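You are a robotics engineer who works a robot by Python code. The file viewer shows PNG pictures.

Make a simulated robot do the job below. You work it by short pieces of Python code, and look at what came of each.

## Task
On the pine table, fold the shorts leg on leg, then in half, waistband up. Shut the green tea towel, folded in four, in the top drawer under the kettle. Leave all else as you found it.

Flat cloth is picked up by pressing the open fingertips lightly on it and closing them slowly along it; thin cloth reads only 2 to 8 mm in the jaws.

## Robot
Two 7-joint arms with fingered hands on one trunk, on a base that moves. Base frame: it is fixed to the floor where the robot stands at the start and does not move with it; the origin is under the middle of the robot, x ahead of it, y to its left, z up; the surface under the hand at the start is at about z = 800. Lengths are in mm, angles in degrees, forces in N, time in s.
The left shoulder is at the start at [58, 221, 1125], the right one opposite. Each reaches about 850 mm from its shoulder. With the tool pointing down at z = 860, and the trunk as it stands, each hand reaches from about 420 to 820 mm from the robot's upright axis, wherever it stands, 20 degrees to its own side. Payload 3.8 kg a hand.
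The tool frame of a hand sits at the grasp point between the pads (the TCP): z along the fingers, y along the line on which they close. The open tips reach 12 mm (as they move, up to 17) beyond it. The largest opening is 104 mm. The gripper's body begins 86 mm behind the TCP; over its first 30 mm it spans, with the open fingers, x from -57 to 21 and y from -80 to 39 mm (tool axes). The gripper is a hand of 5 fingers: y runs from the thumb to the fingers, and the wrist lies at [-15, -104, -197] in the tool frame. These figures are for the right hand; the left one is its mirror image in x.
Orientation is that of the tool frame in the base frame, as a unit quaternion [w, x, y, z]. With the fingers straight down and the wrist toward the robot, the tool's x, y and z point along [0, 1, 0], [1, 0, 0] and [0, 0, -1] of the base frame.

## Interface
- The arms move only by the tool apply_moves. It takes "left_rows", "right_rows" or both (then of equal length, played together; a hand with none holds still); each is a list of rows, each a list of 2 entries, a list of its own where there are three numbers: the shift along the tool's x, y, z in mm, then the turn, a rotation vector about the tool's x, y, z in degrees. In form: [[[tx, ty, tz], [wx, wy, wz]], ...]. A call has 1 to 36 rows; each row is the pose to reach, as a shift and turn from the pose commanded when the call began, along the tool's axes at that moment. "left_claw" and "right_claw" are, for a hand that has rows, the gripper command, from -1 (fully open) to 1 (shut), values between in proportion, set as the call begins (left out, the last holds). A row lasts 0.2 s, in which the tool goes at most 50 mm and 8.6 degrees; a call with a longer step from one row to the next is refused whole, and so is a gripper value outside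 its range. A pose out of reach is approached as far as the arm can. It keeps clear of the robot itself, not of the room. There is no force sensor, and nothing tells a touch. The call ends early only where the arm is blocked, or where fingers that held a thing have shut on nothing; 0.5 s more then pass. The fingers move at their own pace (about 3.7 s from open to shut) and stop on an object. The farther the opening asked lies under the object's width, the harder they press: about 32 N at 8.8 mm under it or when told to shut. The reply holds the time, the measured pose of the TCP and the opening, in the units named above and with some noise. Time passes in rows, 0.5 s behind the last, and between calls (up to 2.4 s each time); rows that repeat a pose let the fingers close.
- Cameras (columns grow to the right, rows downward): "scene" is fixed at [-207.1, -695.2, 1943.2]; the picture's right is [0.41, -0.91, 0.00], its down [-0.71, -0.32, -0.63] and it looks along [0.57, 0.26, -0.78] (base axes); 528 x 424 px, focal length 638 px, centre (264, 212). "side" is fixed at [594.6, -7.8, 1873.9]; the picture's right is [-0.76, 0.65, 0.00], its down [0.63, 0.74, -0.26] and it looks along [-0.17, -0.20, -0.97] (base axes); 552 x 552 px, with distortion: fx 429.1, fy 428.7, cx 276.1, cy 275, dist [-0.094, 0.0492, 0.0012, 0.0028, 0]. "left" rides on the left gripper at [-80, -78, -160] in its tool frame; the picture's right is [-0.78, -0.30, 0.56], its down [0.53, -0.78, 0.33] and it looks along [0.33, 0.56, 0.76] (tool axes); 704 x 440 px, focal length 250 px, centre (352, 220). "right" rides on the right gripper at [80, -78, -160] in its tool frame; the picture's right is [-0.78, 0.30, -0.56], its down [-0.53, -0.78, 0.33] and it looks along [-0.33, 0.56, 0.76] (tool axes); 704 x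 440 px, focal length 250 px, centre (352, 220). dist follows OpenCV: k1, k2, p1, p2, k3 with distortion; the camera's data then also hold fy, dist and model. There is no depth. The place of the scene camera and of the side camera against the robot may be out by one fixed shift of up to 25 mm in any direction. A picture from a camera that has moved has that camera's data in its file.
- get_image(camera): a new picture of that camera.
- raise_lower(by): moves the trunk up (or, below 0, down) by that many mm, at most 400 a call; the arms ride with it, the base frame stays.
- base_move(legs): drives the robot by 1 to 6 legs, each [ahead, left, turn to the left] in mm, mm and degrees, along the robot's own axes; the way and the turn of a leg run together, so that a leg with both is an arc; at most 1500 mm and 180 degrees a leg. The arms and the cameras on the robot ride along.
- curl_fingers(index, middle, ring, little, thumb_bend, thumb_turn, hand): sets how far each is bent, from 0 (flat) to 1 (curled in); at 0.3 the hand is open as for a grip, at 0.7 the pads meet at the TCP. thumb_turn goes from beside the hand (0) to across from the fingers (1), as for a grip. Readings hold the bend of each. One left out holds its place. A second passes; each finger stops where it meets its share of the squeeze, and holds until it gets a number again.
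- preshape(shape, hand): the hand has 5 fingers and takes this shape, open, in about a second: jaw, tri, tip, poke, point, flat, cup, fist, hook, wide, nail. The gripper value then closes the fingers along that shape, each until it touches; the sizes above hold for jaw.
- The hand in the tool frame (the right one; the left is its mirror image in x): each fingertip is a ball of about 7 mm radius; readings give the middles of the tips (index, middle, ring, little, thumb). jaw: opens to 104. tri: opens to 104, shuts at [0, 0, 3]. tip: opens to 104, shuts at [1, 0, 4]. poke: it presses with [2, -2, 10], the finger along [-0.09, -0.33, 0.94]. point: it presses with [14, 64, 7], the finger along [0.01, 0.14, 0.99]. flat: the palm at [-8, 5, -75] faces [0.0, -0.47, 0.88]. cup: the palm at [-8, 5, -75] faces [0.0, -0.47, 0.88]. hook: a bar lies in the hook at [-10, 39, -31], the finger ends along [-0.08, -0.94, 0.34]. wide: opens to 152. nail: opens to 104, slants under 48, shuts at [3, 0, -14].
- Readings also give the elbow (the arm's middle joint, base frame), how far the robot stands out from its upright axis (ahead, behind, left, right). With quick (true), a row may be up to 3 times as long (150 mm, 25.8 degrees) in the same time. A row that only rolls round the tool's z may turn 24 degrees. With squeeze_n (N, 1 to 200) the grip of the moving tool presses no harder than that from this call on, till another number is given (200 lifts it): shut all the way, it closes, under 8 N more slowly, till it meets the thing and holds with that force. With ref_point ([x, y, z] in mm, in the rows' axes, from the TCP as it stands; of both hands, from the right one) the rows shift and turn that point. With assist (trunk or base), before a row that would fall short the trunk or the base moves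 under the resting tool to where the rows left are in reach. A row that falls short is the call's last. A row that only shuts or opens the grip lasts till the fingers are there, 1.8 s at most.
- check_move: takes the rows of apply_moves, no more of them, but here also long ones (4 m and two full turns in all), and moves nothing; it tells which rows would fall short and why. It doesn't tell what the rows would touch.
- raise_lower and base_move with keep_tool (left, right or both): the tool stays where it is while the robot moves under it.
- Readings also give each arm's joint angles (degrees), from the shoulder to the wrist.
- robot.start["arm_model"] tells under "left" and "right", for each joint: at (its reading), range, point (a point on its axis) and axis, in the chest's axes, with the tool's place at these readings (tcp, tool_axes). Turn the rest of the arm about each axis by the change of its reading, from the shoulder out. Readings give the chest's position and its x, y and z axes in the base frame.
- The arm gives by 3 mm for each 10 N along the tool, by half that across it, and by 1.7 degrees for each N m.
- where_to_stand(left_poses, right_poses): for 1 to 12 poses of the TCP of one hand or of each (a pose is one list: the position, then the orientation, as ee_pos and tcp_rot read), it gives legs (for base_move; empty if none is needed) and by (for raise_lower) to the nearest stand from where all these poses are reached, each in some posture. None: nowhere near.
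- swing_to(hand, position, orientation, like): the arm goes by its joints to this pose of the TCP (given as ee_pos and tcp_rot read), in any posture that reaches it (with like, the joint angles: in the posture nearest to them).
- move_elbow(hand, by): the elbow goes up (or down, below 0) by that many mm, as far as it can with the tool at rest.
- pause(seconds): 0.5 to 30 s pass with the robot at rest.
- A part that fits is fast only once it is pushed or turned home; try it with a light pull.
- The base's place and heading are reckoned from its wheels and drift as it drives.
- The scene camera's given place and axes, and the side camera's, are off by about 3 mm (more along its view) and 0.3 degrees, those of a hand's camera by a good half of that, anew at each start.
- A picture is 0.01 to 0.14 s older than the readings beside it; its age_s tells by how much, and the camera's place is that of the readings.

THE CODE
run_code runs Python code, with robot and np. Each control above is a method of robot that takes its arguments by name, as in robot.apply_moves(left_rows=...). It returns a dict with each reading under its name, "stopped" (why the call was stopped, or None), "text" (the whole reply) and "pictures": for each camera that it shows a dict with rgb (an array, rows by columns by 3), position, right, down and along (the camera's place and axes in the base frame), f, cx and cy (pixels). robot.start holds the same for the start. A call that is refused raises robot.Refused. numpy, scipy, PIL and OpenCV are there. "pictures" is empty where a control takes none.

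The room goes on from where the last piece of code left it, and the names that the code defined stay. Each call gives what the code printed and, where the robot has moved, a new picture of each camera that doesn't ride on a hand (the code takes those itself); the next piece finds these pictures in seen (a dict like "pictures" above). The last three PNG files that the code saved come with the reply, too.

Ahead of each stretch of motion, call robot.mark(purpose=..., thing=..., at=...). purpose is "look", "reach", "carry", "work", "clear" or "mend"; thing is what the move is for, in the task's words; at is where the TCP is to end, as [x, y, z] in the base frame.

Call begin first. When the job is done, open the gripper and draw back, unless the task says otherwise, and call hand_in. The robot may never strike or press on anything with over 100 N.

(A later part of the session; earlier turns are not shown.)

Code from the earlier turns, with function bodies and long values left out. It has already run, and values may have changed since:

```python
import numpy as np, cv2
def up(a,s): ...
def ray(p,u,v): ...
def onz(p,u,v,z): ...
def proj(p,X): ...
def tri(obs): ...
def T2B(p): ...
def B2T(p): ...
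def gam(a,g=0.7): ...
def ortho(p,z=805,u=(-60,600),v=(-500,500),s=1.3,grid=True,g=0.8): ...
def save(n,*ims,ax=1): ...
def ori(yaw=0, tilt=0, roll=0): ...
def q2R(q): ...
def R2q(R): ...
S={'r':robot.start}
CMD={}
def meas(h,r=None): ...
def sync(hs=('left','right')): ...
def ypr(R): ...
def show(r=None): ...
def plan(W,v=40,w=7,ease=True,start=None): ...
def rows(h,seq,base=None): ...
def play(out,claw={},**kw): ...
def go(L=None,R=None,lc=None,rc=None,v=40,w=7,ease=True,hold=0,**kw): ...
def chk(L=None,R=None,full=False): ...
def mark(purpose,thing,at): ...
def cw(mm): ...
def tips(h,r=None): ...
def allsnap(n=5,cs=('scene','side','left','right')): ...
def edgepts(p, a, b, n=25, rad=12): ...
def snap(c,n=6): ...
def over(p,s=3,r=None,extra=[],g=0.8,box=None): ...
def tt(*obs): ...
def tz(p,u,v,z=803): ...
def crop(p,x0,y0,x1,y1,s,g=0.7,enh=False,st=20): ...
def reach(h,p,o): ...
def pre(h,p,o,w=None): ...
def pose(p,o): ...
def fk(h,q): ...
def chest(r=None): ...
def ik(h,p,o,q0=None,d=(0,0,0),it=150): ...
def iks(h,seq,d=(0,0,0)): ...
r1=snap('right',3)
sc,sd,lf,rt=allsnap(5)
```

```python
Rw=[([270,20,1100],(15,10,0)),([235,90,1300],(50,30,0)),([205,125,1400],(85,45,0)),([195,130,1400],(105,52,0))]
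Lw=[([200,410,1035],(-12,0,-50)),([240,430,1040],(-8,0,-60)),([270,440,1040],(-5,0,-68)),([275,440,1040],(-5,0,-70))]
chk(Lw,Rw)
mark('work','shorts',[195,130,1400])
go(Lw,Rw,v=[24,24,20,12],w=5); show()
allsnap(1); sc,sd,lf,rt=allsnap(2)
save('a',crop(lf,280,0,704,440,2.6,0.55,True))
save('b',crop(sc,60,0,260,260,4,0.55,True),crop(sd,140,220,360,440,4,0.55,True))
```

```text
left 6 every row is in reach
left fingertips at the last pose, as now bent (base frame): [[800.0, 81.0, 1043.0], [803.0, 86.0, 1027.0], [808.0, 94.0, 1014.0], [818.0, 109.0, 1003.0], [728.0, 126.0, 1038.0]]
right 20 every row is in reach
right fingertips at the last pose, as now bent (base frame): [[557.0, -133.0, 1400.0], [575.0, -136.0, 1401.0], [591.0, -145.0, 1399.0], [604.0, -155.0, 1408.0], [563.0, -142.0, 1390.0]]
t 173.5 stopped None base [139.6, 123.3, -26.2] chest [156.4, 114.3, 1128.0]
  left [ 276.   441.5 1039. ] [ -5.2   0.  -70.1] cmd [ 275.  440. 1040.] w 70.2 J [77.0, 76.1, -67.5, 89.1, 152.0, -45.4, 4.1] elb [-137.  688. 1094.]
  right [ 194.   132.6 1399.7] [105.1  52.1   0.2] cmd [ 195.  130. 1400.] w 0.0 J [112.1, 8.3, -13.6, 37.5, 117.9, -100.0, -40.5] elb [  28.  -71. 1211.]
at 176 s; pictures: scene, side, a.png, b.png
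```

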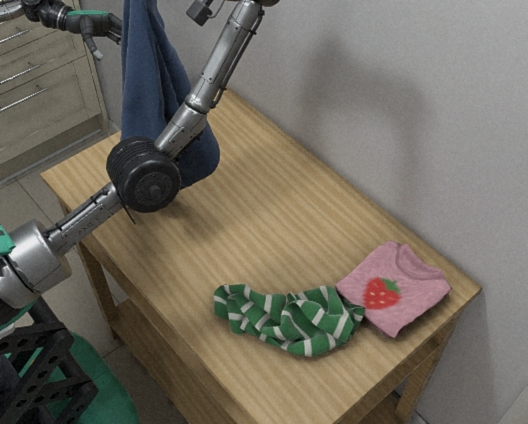

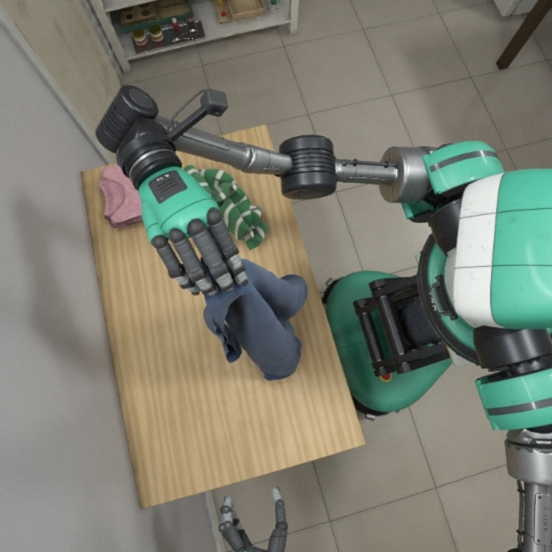

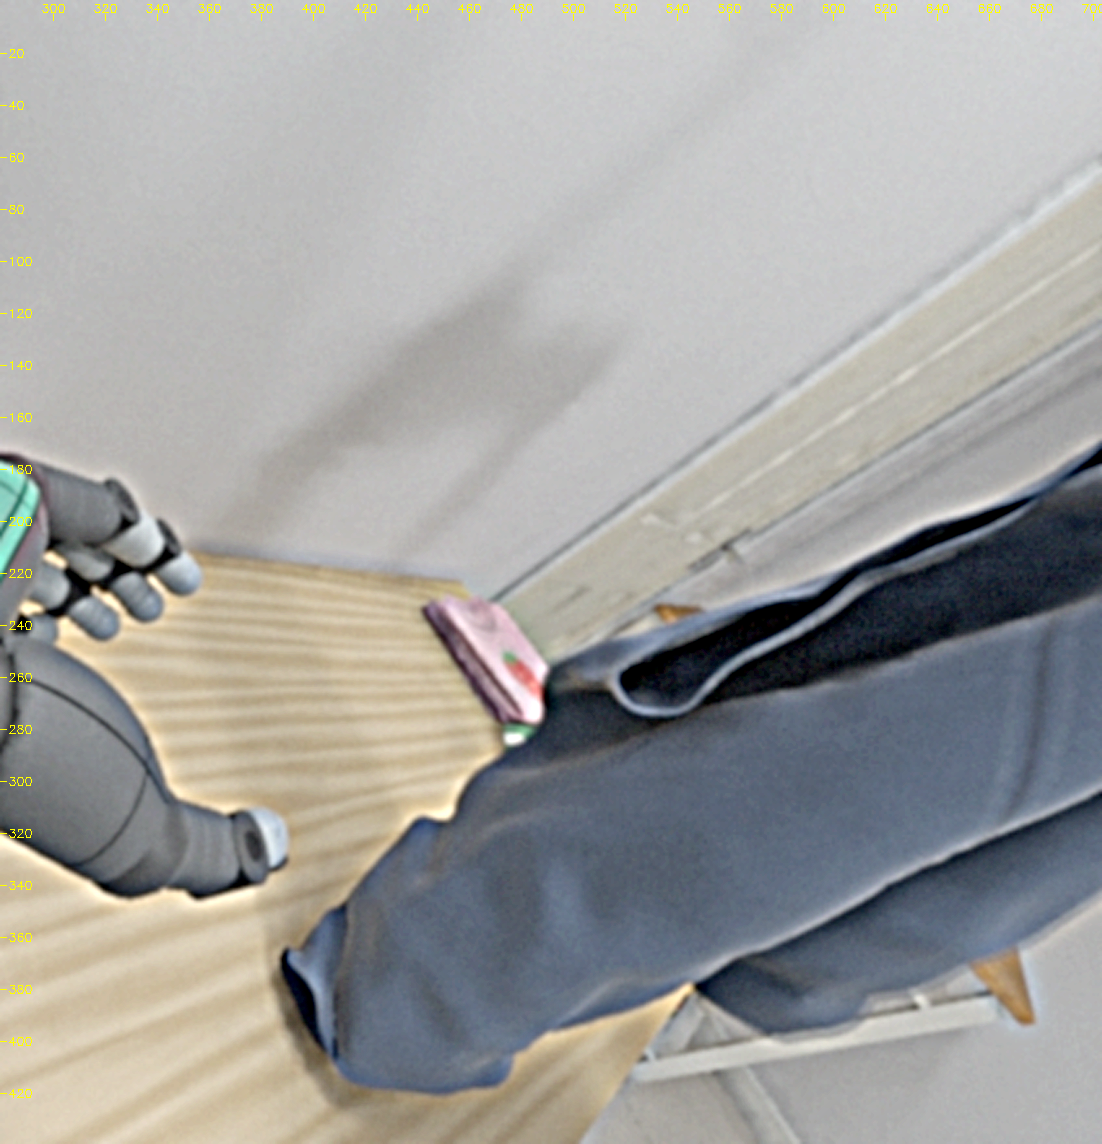

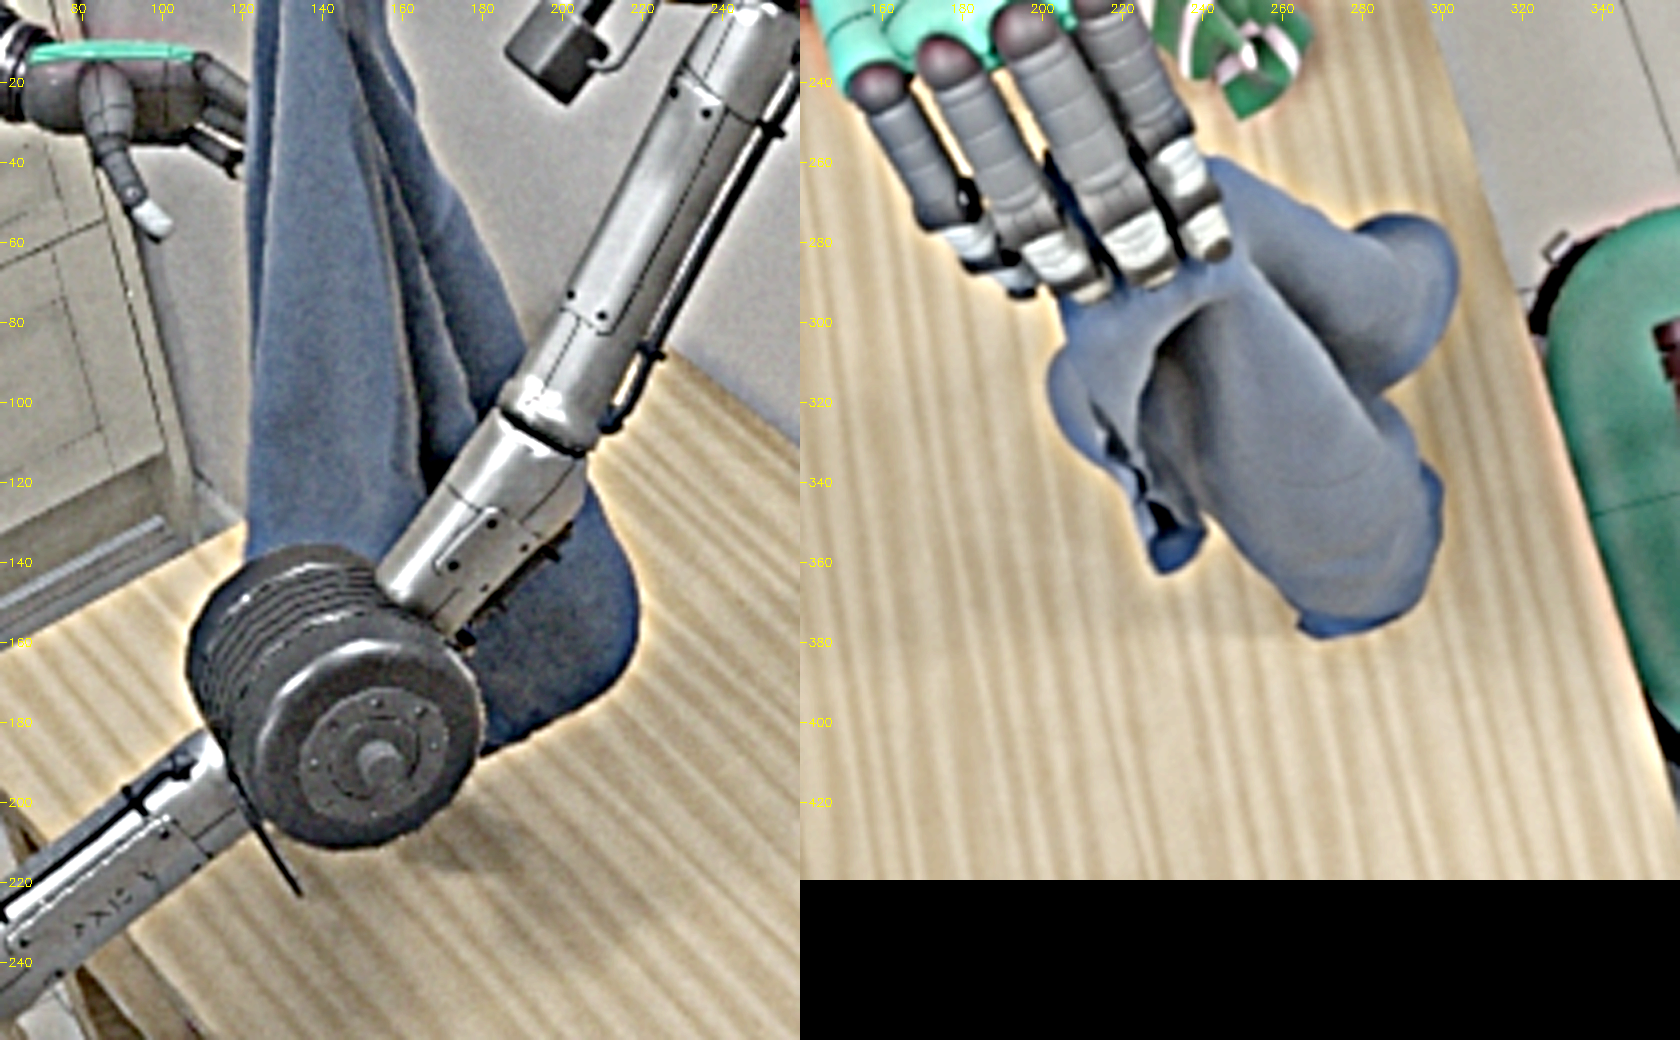

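```python
sc,sd,lf,rt=allsnap(3)
save('a',crop(lf,470,190,660,330,5,0.5,True,10),crop(sd,190,290,270,380,7,0.5,True,10))
print(tt((lf,520,270),(sd,231,362)), tt((lf,610,222),(sd,221,335)))
```

```text
(array([ 244.8,  199.2, 1062.3]), [4.3, 4.3]) (array([ 244.3,  160.6, 1162.3]), [1.5, 1.5])
at 176 s; pictures: a.png
```

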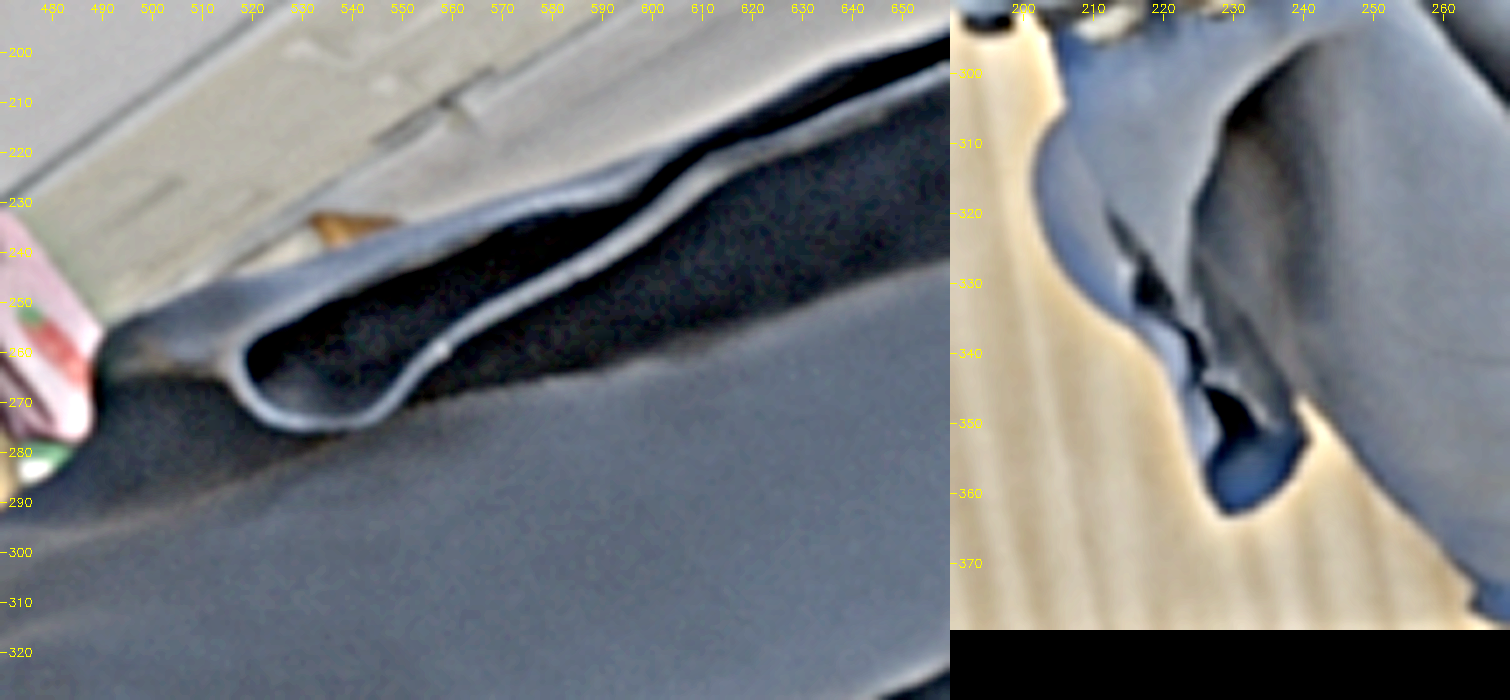

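```python
Lw=[([255,275,1080],(-5,0,-88))]
chk(Lw+[([245,175,1082],(-5,0,-90))])
mark('reach','shorts',[245,175,1082])
go(Lw,None,lc=cw(50),v=35); show()
lf0=lf
sc,sd,lf,rt=allsnap(3)
save('a',crop(lf,300,140,620,400,3.3,0.45,True,20),crop(sd,190,290,280,420,6,0.5,True,10))
```

```text
left 8 every row is in reach
left fingertips at the last pose, as now bent (base frame): [[663.0, -145.0, 1088.0], [663.0, -145.0, 1071.0], [665.0, -142.0, 1055.0], [673.0, -132.0, 1039.0], [590.0, -102.0, 1082.0]]
t 177.9 stopped None base [139.5, 123.3, -26.2] chest [155.6, 115.0, 1129.9]
  left [ 255.5  276.8 1079.5] [ -5.1   0.2 -87.9] cmd [ 255.  275. 1080.] w 49.9 J [57.7, 63.2, -48.8, 107.3, 140.8, -22.0, 22.8] elb [-106.  661. 1037.]
  right [ 194.1  132.5 1399.5] [1.051e+02 5.200e+01 1.000e-01] cmd [ 195.  130. 1400.] w 0.0 J [111.5, 8.4, -13.6, 38.0, 117.8, -100.0, -40.5] elb [  28.  -71. 1212.]
at 178 s; pictures: scene, side, a.png
```

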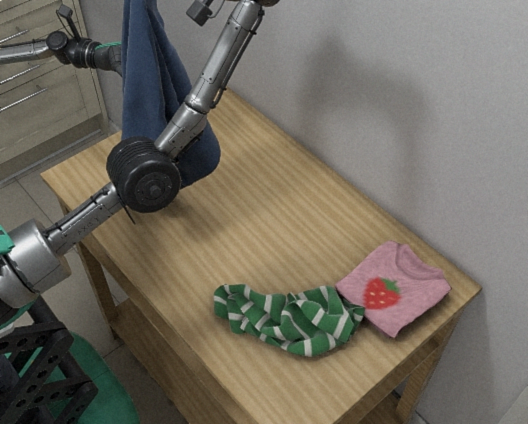

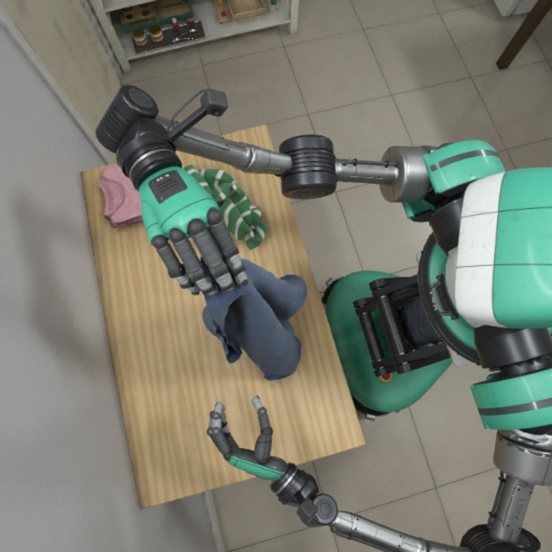

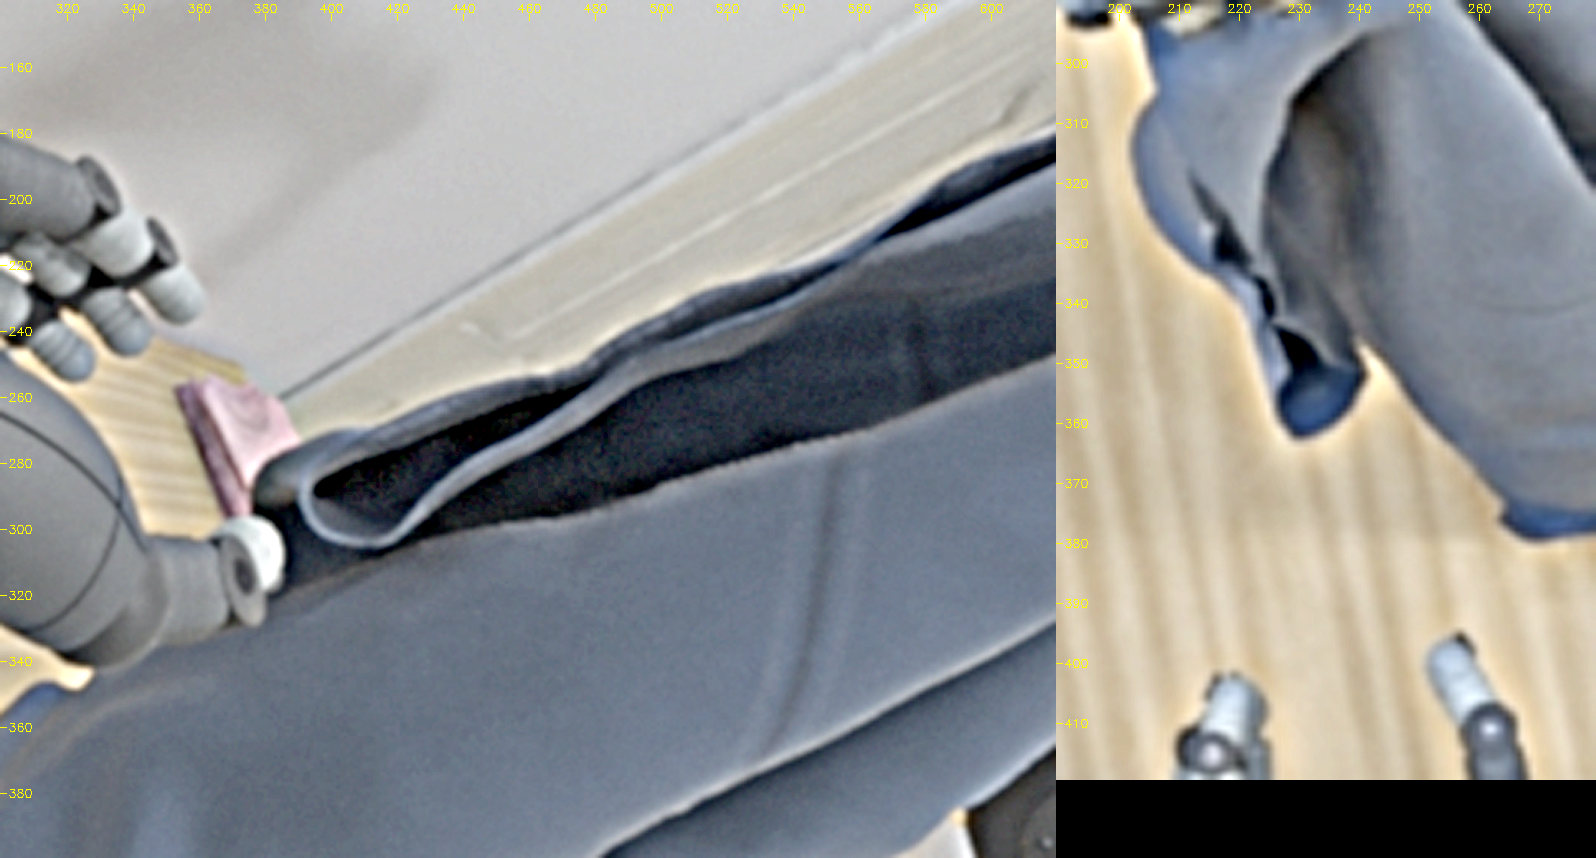

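```python
print('bottom',tt((lf,393,291),(lf0,516.5,263)),tt((lf,393,291),(lf0,516.5,263),(sd,229.5,362)))
print('near bulge',tt((lf,412,305),(lf0,537,275.5),(sd,240,353)))
print('waist',tt((lf,487,255),(lf0,606,224)))
print('seam on fold',tt((lf,553,277),(lf0,677,238)), tt((lf,532,369),(lf0,666,320)))
print('seam at band',tt((lf,577,228),(sd,226,318)))
```

```text
bottom (array([ 251.3,  169.9, 1054.5]), [1.9, 1.9]) (array([ 248.5,  198.2, 1064.2]), [4.5, 1.3, 3.3])
near bulge (array([ 226.7,  188.6, 1072. ]), [1.9, 1.1, 1.4])
waist (array([ 247. ,  109.8, 1156.5]), [0.4, 0.4])
seam on fold (array([ 199.2,  136. , 1191.9]), [2.0, 2.0]) (array([ 117.9,   28.2, 1120.3]), [0.1, 0.1])
seam at band (array([ 225.6,  148.3, 1232.5]), [0.4, 0.4])
at 178 s; pictures: none, as the robot has not moved
```

```python
go([([243,215,1079],(-4,0,-90)),([242,168,1079],(-4,0,-90))],None,v=[28,18]); show()
l1=snap('left',2); s1=snap('side',2)
mark('work','shorts',[242,168,1079])
go([(None,)],None,lc=1,ease=False); show(); print(S['r']['left_fingertips'])
sc,sd,lf,rt=allsnap(3)
save('a',crop(l1,260,170,500,380,3,0.45,True,20),crop(lf,260,170,500,380,3,0.45,True,20))
save('b',crop(s1,190,290,280,420,5,0.5,True,10),crop(sd,190,290,280,420,5,0.5,True,10))
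```

```text
t 179.9 stopped None base [139.5, 123.3, -26.2] chest [155.6, 114.9, 1129.9]
  left [ 243.1  169.8 1078.3] [ -4.1  -0.2 -90.3] cmd [ 242.  168. 1079.] w 50.0 J [80.3, 55.3, -77.9, 111.9, 126.9, -0.4, 41.9] elb [ -51.  632. 1067.]
  right [ 194.2  132.3 1399.5] [1.051e+02 5.200e+01 1.000e-01] cmd [ 195.  130. 1400.] w 0.0 J [111.5, 8.4, -13.6, 38.0, 117.8, -100.0, -40.5] elb [  28.  -71. 1212.]
t 183.5 stopped None base [139.6, 123.3, -26.2] chest [155.6, 114.9, 1129.9]
  left [ 243.   170.1 1078.3] [ -4.2  -0.2 -90.2] cmd [ 242.  168. 1079.] w 0.0 J [80.4, 55.4, -77.9, 111.9, 127.0, -0.5, 41.8] elb [ -51.  632. 1067.]
  right [ 194.2  132.3 1399.5] [1.051e+02 5.200e+01 1.000e-01] cmd [ 195.  130. 1400.] w 0.0 J [111.5, 8.4, -13.6, 38.0, 117.8, -100.0, -40.5] elb [  28.  -71. 1212.]
[[-6.4, 3.2, 4.1], [10.4, 2.2, 5.2], [27.3, -0.2, -0.2], [43.7, 2.0, -11.8], [0.1, -8.9, 2.9]]
at 184 s; pictures: scene, side, a.png, b.png
```

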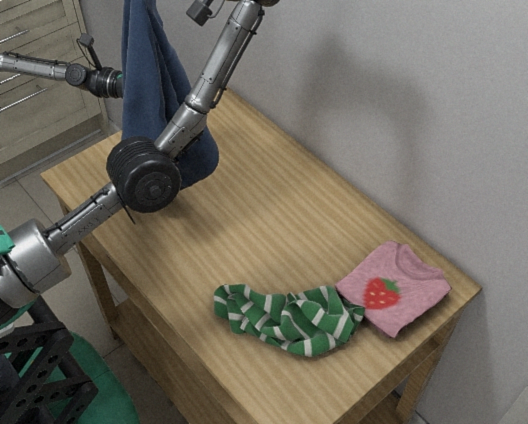

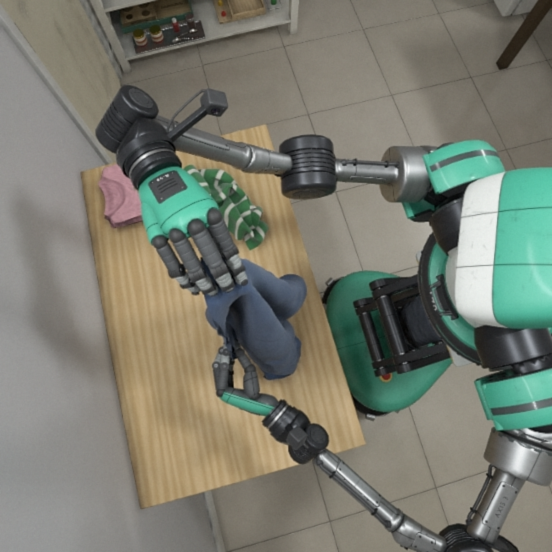

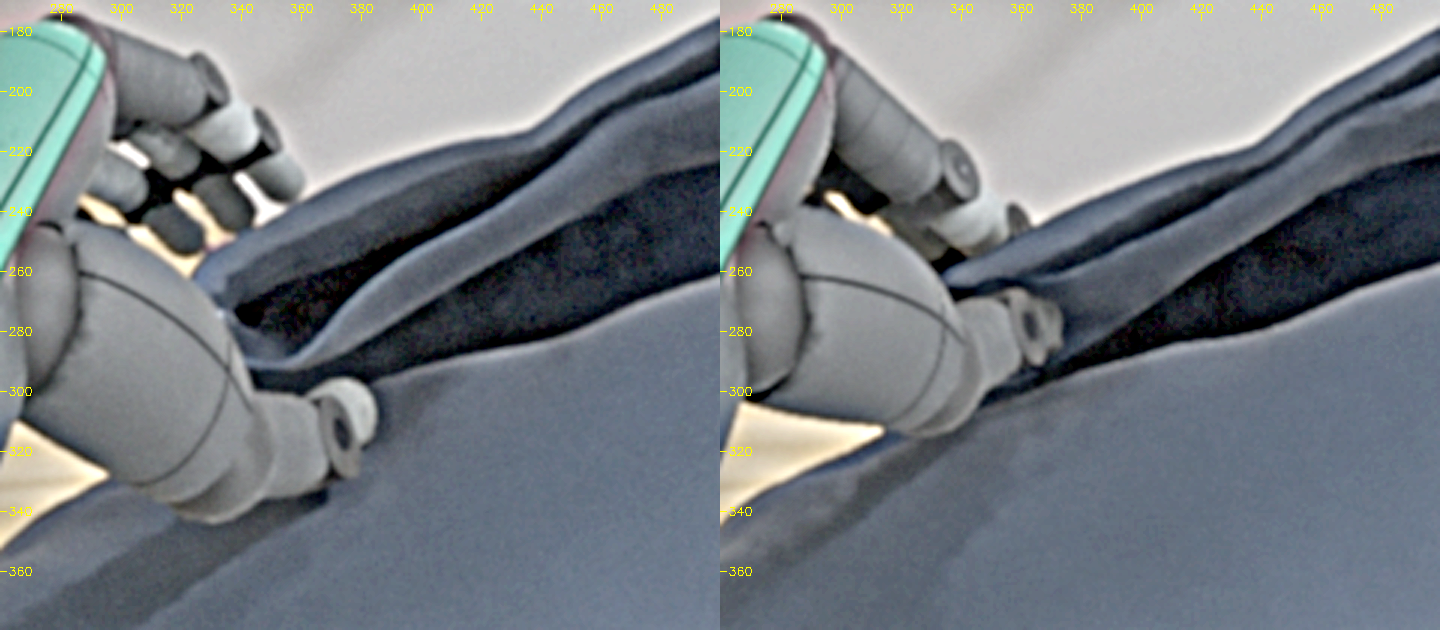

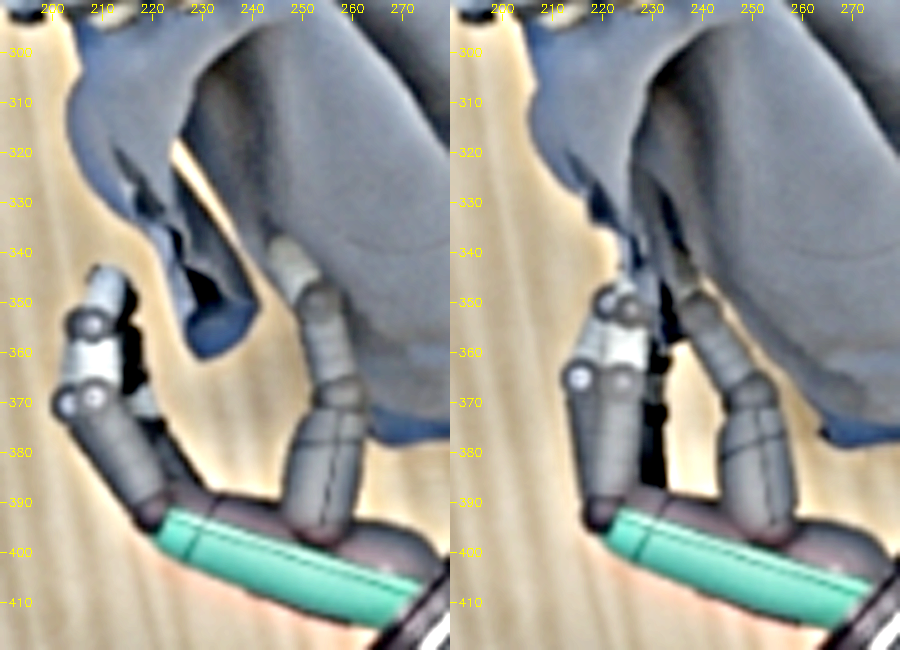

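```python
sync()
L0,R0_=CMD['left'][0].copy(),CMD['right'][0].copy()
Lw=[];Rw=[]
Re=np.array([122,390,1300.]); d0=L0-R0_; d1=np.array([310,0,0.])
for s,dist,ro,lo in[(0.33,312,(92,52,0),(-15,18,-58)),(0.66,306,(78,52,0),(-25,32,-28)),(1,304,(65,50,0),(-35,42,-8))]:
    r_=R0_+(Re-R0_)*s; r_[2]=R0_[2]+(Re[2]-R0_[2])*s**1.5
    dd=d0*(1-s)+d1*s; dd*=dist/np.linalg.norm(dd)
    Rw.append((r_,ro)); Lw.append((r_+dd,lo))
out=plan({'left':Lw,'right':Rw},v=24,w=6)
r=robot.check_move(left_rows=rows('left',out['left']),right_rows=rows('right',out['right'])); print(r['text'])
print([round(np.linalg.norm(a[0]-b[0])) for a,b in zip(out['left'],out['right'])])
iks('right',Rw); iks('left',Lw)
if 'short' not in r['text']:
    mark('work','shorts',Lw[-1][0])
    play(out); show()
    allsnap(1); sc,sd,lf,rt=allsnap(2)
    save('a',crop(rt,200,150,704,440,1.8,0.55),crop(lf,250,100,704,440,1.8,0.55))
    save('b',crop(sc,0,0,260,220,3.6,0.55,True),crop(sd,60,330,380,552,2.8,0.55,True))
```

```text
every row is in reach
left fingertips at the last pose, as now bent (base frame): [[877.0, -9.0, 1301.0], [891.0, -2.0, 1298.0], [905.0, 9.0, 1298.0], [917.0, 23.0, 1307.0], [877.0, 2.0, 1293.0]]
right fingertips at the last pose, as now bent (base frame): [[607.0, 134.0, 1300.0], [617.0, 119.0, 1300.0], [624.0, 102.0, 1299.0], [628.0, 86.0, 1309.0], [604.0, 123.0, 1291.0]]
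[327, 325, 322, 319, 316, 313, 311, 310, 310, 310, 310, 308, 304, 301, 299, 299, 302, 304]
right [ 170.34903724  217.3694554  1380.63772855] (92, 52, 0) [ 97.  11. -20.  73. 109. -76. -24.] err 0.0 0.0 elbow [  40.  -79. 1139.]
right [ 146.53533233  302.39644005 1346.1494398 ] (78, 52, 0) [ 95.  16. -35.  95.  92. -54.  -2.] err 0.0 0.0 elbow [  36.  -98. 1123.]
right [ 122.  390. 1300.] (65, 50, 0) [105.  16. -57. 105.  62. -44.  36.] err 0.0 0.0 elbow [  34.  -90. 1168.]
left [ 335.37666371  248.30346537 1117.6682065 ] (-15, 18, -58) [ 67.  33. -29.  84.  93. -55.  22.] err 0.0 0.0 elbow [  -8.  556. 1009.]
left [ 420.55097948  318.30882367 1210.87852214] (-25, 32, -28) [ 92.  26. -30.  56.  84. -64.  -7.] err 0.0 0.0 elbow [  35.  521. 1112.]
left [ 426.  390. 1300.] (-35, 42, -8) [102.  27. -27.  48.  81. -66. -25.] err 0.0 0.0 elbow [  29.  529. 1162.]
t 187.8 stopped None base [139.5, 123.3, -26.2] chest [155.6, 115.1, 1130.3]
  left [ 424.8  390.  1300.3] [-34.8  42.1  -7.9] cmd [ 426.  390. 1300.] w 0.0 J [112.5, 37.5, -60.3, 49.5, 110.5, -53.9, -25.4] elb [   3.  565. 1194.]
  right [ 122.8  390.1 1300.2] [65.3 50.  -0.5] cmd [ 122.  390. 1300.] w 0.0 J [100.7, 12.5, -52.1, 104.9, 60.0, -48.4, 32.8] elb [  39.  -77. 1148.]
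at 190 s; pictures: scene, side, a.png, b.png
```

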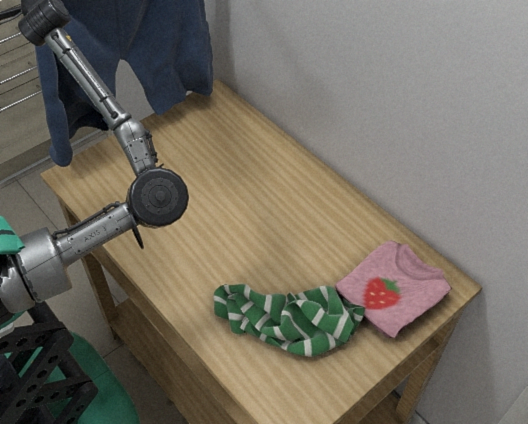

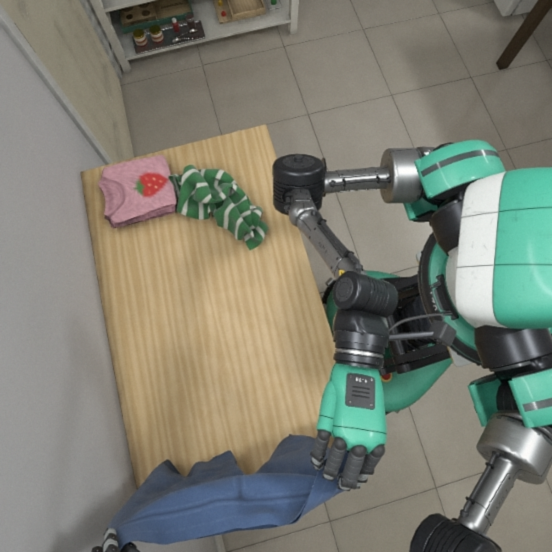

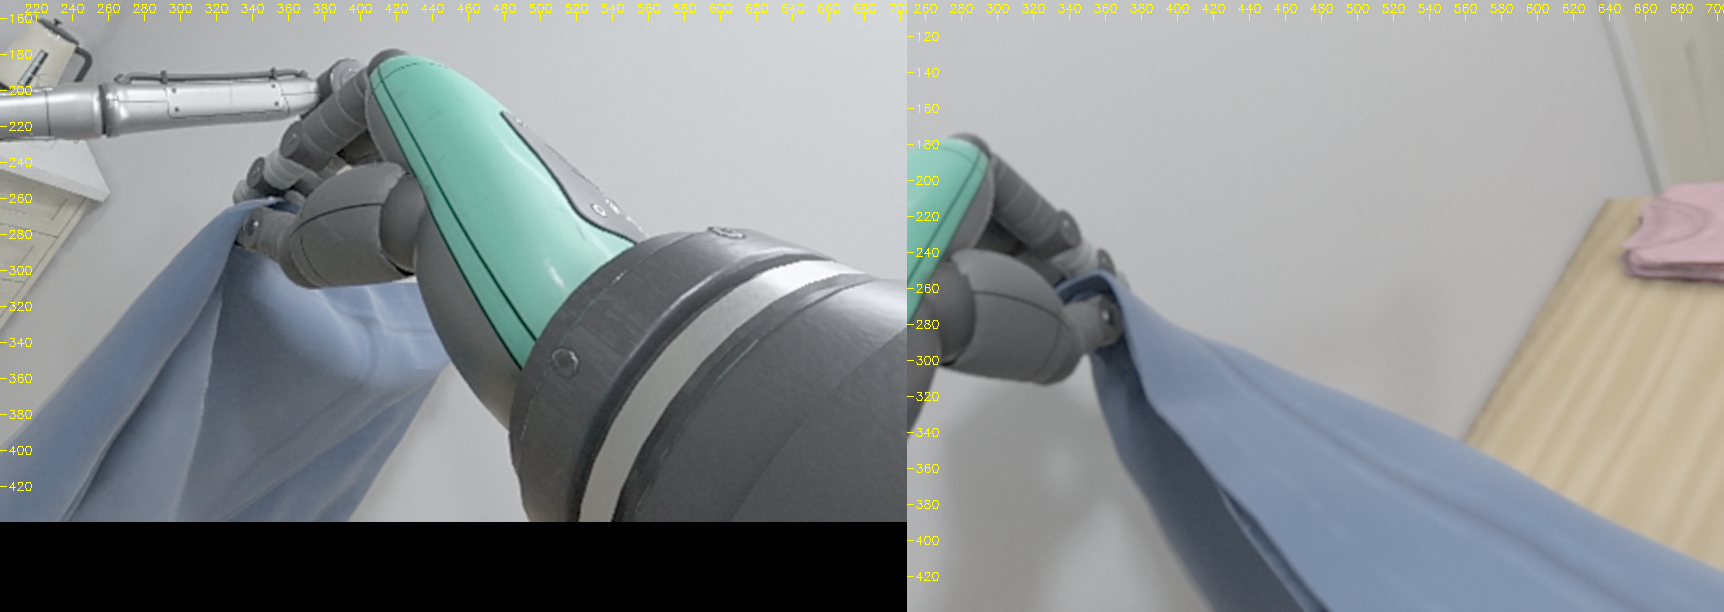

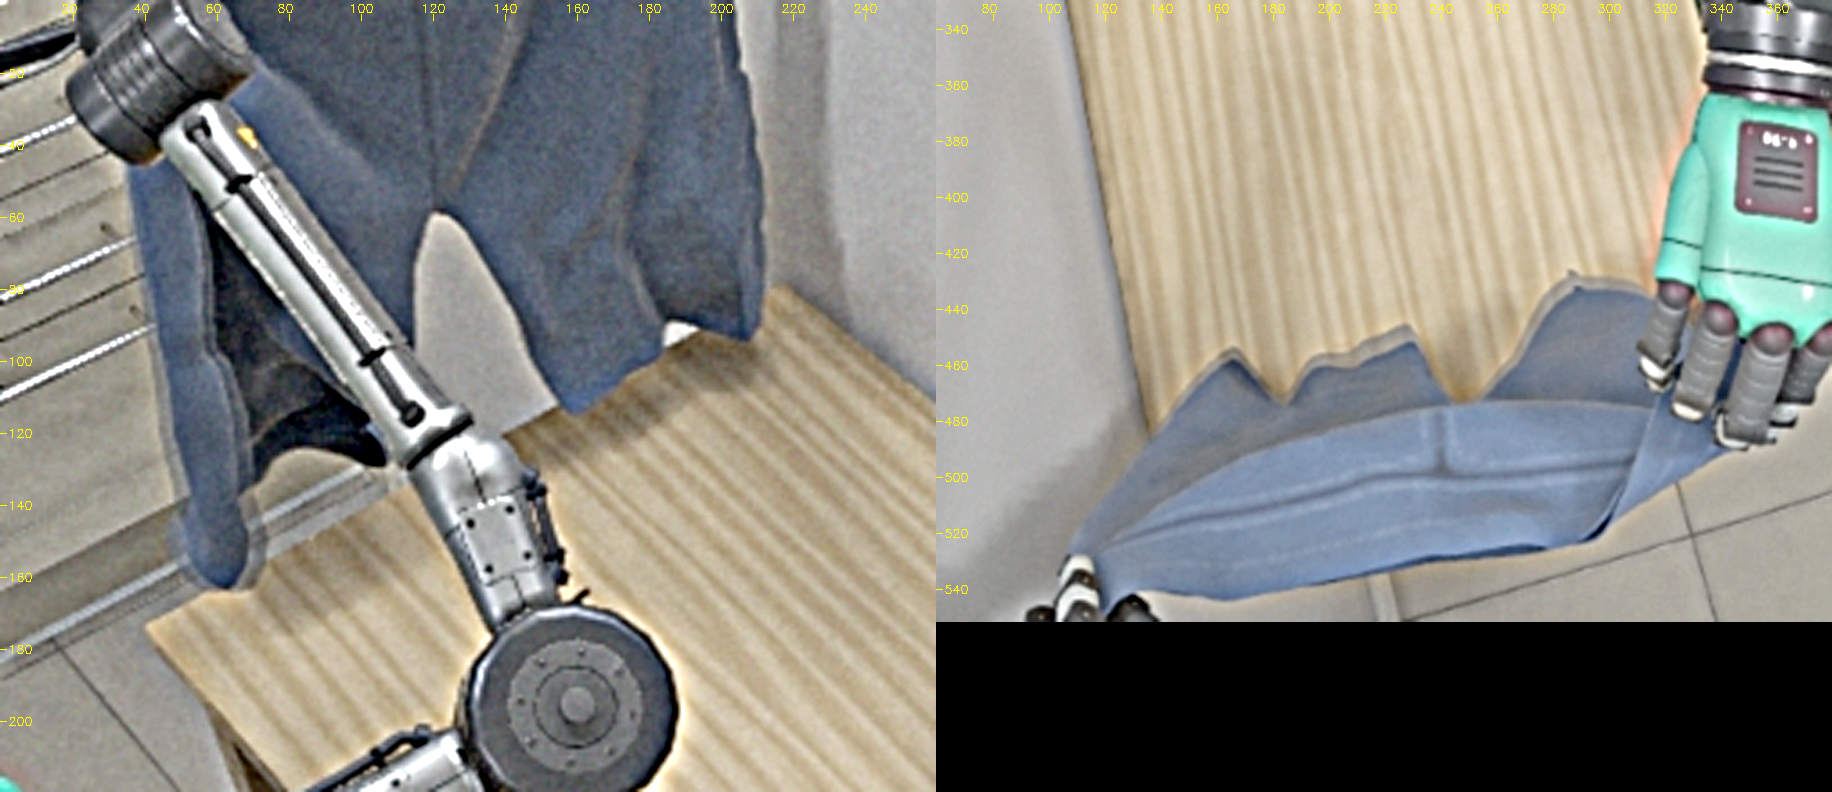

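```python
Rw=[([122,380,1235],(62,48,0)),([122,255,1035],(48,38,0)),([121,135,880],(35,30,0))]
Lw=[([428,380,1235],(-37,40,-6)),([430,255,1035],(-40,34,0)),([431,135,880],(-40,28,0))]
out=plan({'left':Lw,'right':Rw},v=36,w=6)
r=robot.check_move(left_rows=rows('left',out['left']),right_rows=rows('right',out['right'])); print(r['text'])
iks('right',Rw); iks('left',Lw)
if 'short' not in r['text']:
    mark('carry','shorts',[431,-30,880])
    play(out); show()
    if not S['r']['stopped']:
        r=robot.base_move(legs=[[4,-155,0]]); S['r']=r; sync(); show()
    sc,sd,lf,rt=allsnap(5)
    save('o',ortho(sd,810))
    save('a',crop(rt,0,100,500,440,1.8,0.55),crop(lf,150,100,704,440,1.8,0.55))
```

```text
every row is in reach
left fingertips at the last pose, as now bent (base frame): [[775.0, -244.0, 879.0], [791.0, -232.0, 877.0], [804.0, -225.0, 881.0], [817.0, -214.0, 893.0], [777.0, -231.0, 875.0]]
right fingertips at the last pose, as now bent (base frame): [[504.0, -100.0, 878.0], [506.0, -118.0, 878.0], [503.0, -136.0, 880.0], [502.0, -151.0, 891.0], [493.0, -109.0, 872.0]]
right [122, 380, 1235] (62, 48, 0) [ 98.  19. -60. 114.  52. -46.  43.] err 0.0 0.0 elbow [  34. -107. 1131.]
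right [122, 255, 1035] (48, 38, 0) [ 70.  44. -63. 139.  29. -52.  50.] err 0.0 0.0 elbow [ -47. -216. 1024.]
right [121, 135, 880] (35, 30, 0) [ 39.  64. -59. 142.   6. -41.  57.] err 0.0 0.0 elbow [-168. -282. 1001.]
left [428, 380, 1235] (-37, 40, -6) [ 94.  33. -34.  58.  88. -60. -24.] err 0.0 0.0 elbow [  20.  553. 1123.]
left [430, 255, 1035] (-40, 34, 0) [ 74.  29. -44.  75.  69. -43. -12.] err 0.0 0.0 elbow [  13.  532. 1027.]
left [431, 135, 880] (-40, 28, 0) [ 71.  13. -59.  59.  58. -29.  -4.] err 0.0 0.0 elbow [  26.  449. 1000.]
t 196.0 stopped None base [139.5, 123.3, -26.2] chest [155.3, 115.2, 1130.4]
  left [431.4 134.6 881.5] [-40.1  28.3   0.1] cmd [431. 135. 880.] w 0.0 J [85.3, 17.4, -86.4, 58.9, 68.8, -17.3, 10.6] elb [  41.  466. 1055.]
  right [121.8 134.6 880.6] [34.8 30.  -0. ] cmd [121. 135. 880.] w 0.0 J [44.7, 65.4, -64.2, 142.0, 4.1, -41.5, 60.3] elb [-161. -285. 1012.]
t 198.0 stopped None base [71.7, -15.5, -26.3] chest [89.9, -28.2, 1130.5]
  left [431.1 -25.9 881. ] [-40.5  28.3   0.2] cmd [431.1 -25.9 881. ] w 0.0 J [85.3, 17.5, -86.4, 58.9, 68.7, -17.3, 10.7] elb [  44.  308. 1055.]
  right [121.7 -24.7 880.5] [34.5 30.  -0. ] cmd [121.7 -24.7 880.5] w 0.0 J [44.7, 65.4, -64.3, 142.0, 4.2, -41.5, 60.3] elb [-163. -441. 1012.]
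at 198 s; pictures: scene, side, o.png, a.png
```

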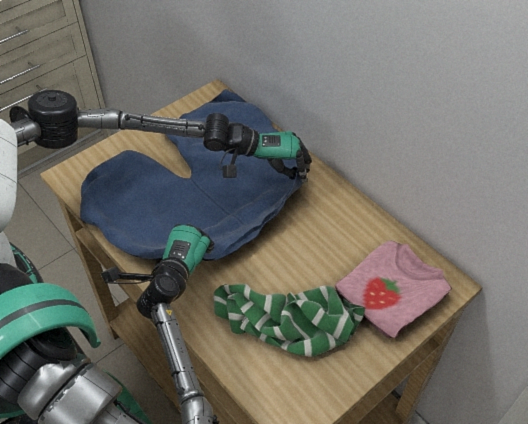

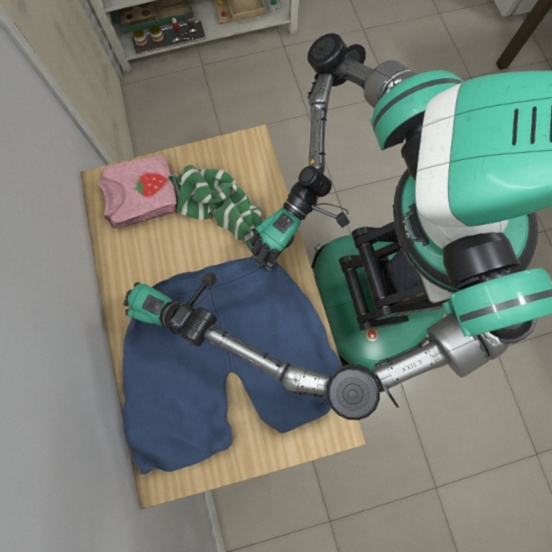

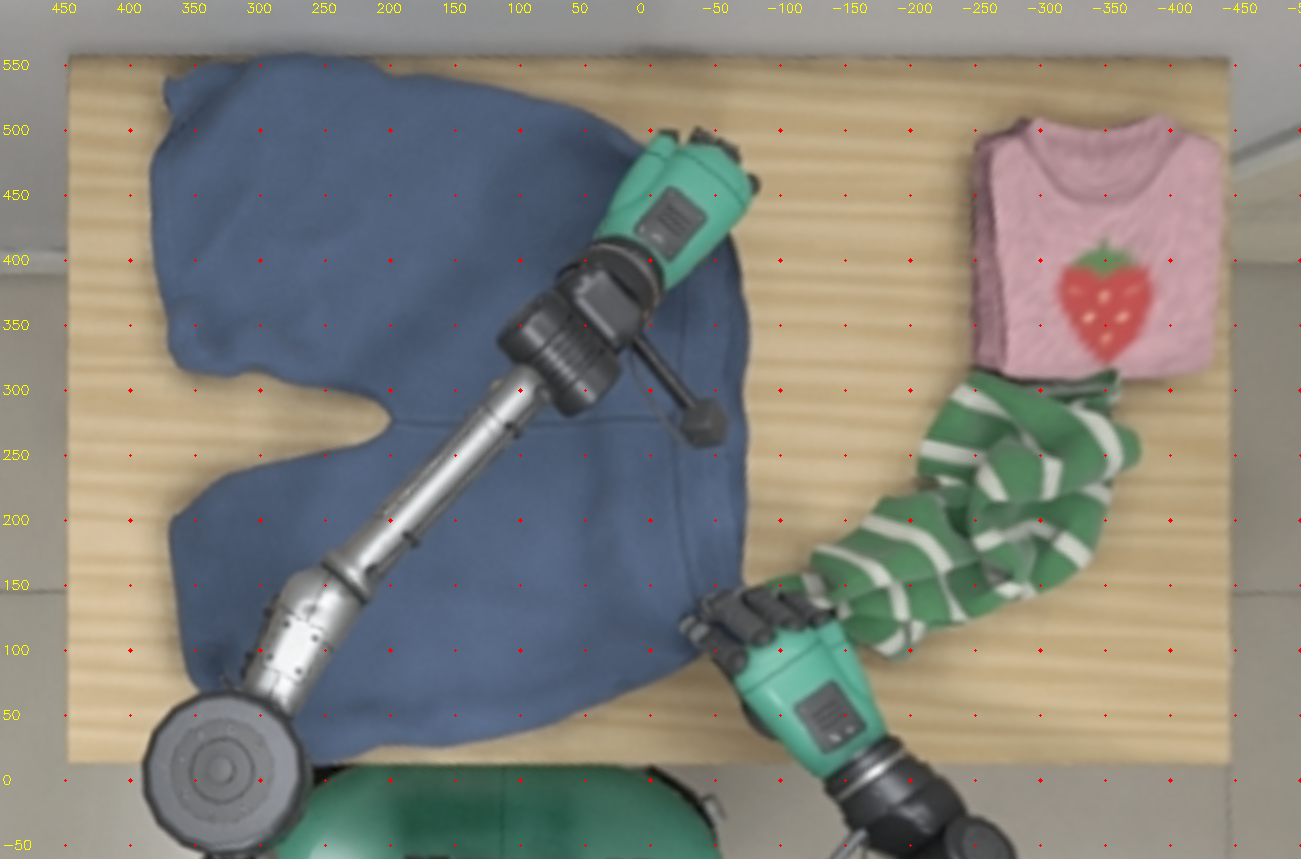

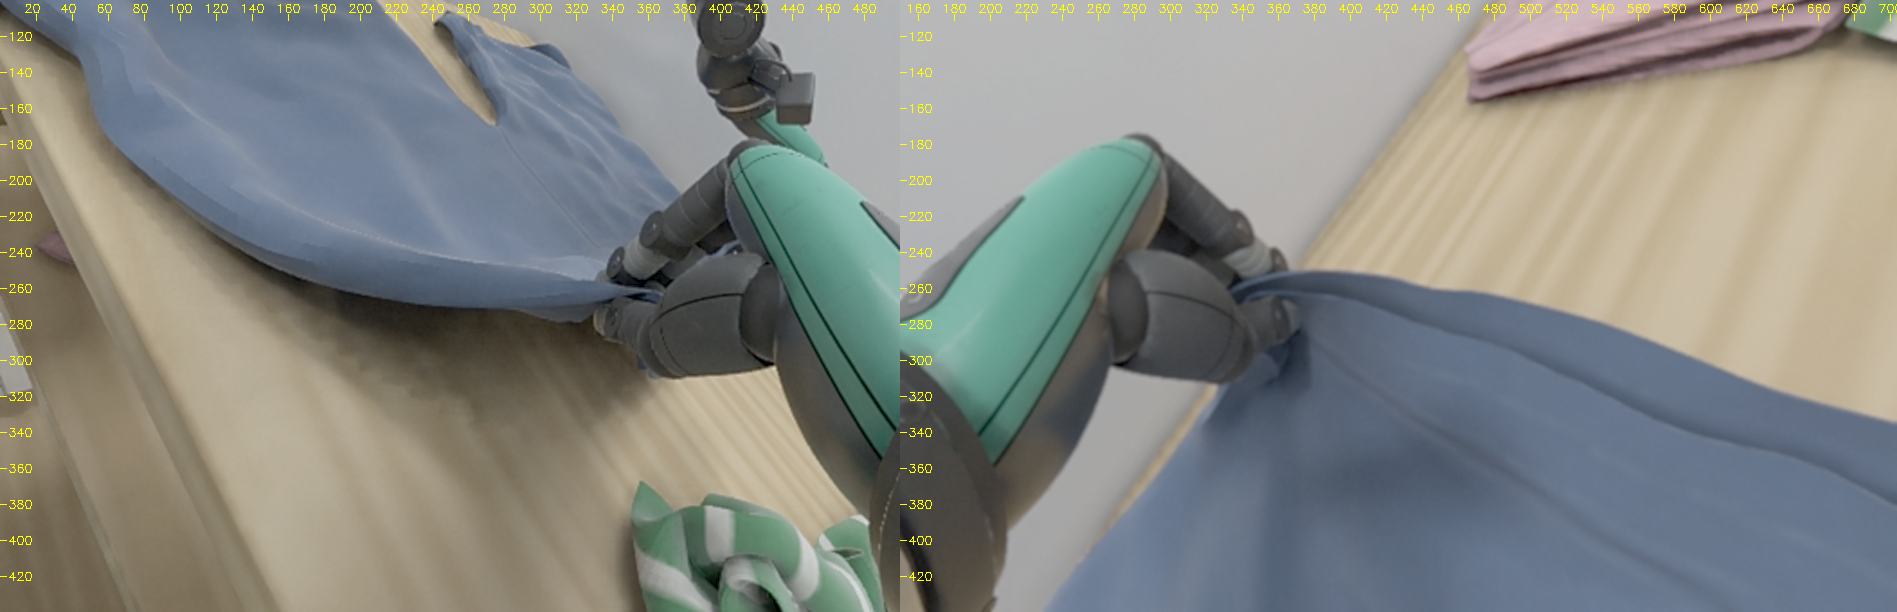

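```python
Lw=[([433,-38,822],(-32,19,0))]; Rw=[([121,-36,828],(40,22,0))]
chk(Lw,Rw)
mark('carry','shorts',[433,-38,822])
go(Lw,Rw,v=18); show()
mark('clear','shorts',[300,200,980])
go([([435,-40,823],),([440,-46,850],(-32,21,0)),([430,-35,900],(-34,22,0)),([260,200,990],(-50,10,0))],None,lc=cw(56),v=[0.8,14,25,45],ease=False); show()
sc,sd,lf,rt=allsnap(5)
save('o',ortho(sd,808))
save('a',crop(rt,0,50,500,440,1.8,0.55),crop(lf,150,0,704,440,1.8,0.55))
```

```text
left 3 every row is in reach
left fingertips at the last pose, as now bent (base frame): [[707.0, -401.0, 820.0], [721.0, -387.0, 818.0], [733.0, -378.0, 822.0], [745.0, -367.0, 834.0], [706.0, -387.0, 817.0]]
right 3 every row is in reach
right fingertips at the last pose, as now bent (base frame): [[432.0, -252.0, 825.0], [435.0, -270.0, 825.0], [435.0, -288.0, 828.0], [436.0, -303.0, 840.0], [421.0, -262.0, 821.0]]
t 199.7 stopped None base [71.9, -15.1, -26.3] chest [90.2, -26.4, 1130.5]
  left [433.2 -36.3 822.7] [-32.   19.1   0.2] cmd [433. -38. 822.] w 0.0 J [82.6, 7.1, -86.2, 46.8, 56.7, -25.4, 23.7] elb [  45.  256. 1041.]
  right [120.9 -34.1 829. ] [39.8 21.9  0.2] cmd [121. -36. 828.] w 0.0 J [48.8, 65.5, -69.8, 135.1, 17.6, -35.5, 48.0] elb [-158. -441. 1017.]
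t 205.8 stopped None base [71.9, -15.0, -26.3] chest [90.4, -26.4, 1131.0]
  left [259.3 202.4 989.6] [-49.8  10.1   0. ] cmd [260. 200. 990.] w 56.9 J [93.1, 65.5, -75.6, 105.1, 97.9, -52.4, -11.1] elb [ -83.  507. 1115.]
  right [121.  -33.9 829. ] [39.8 21.9  0.2] cmd [121. -36. 828.] w 0.0 J [48.7, 65.5, -69.8, 135.0, 17.5, -35.5, 48.1] elb [-158. -441. 1018.]
at 206 s; pictures: scene, side, o.png, a.png
```

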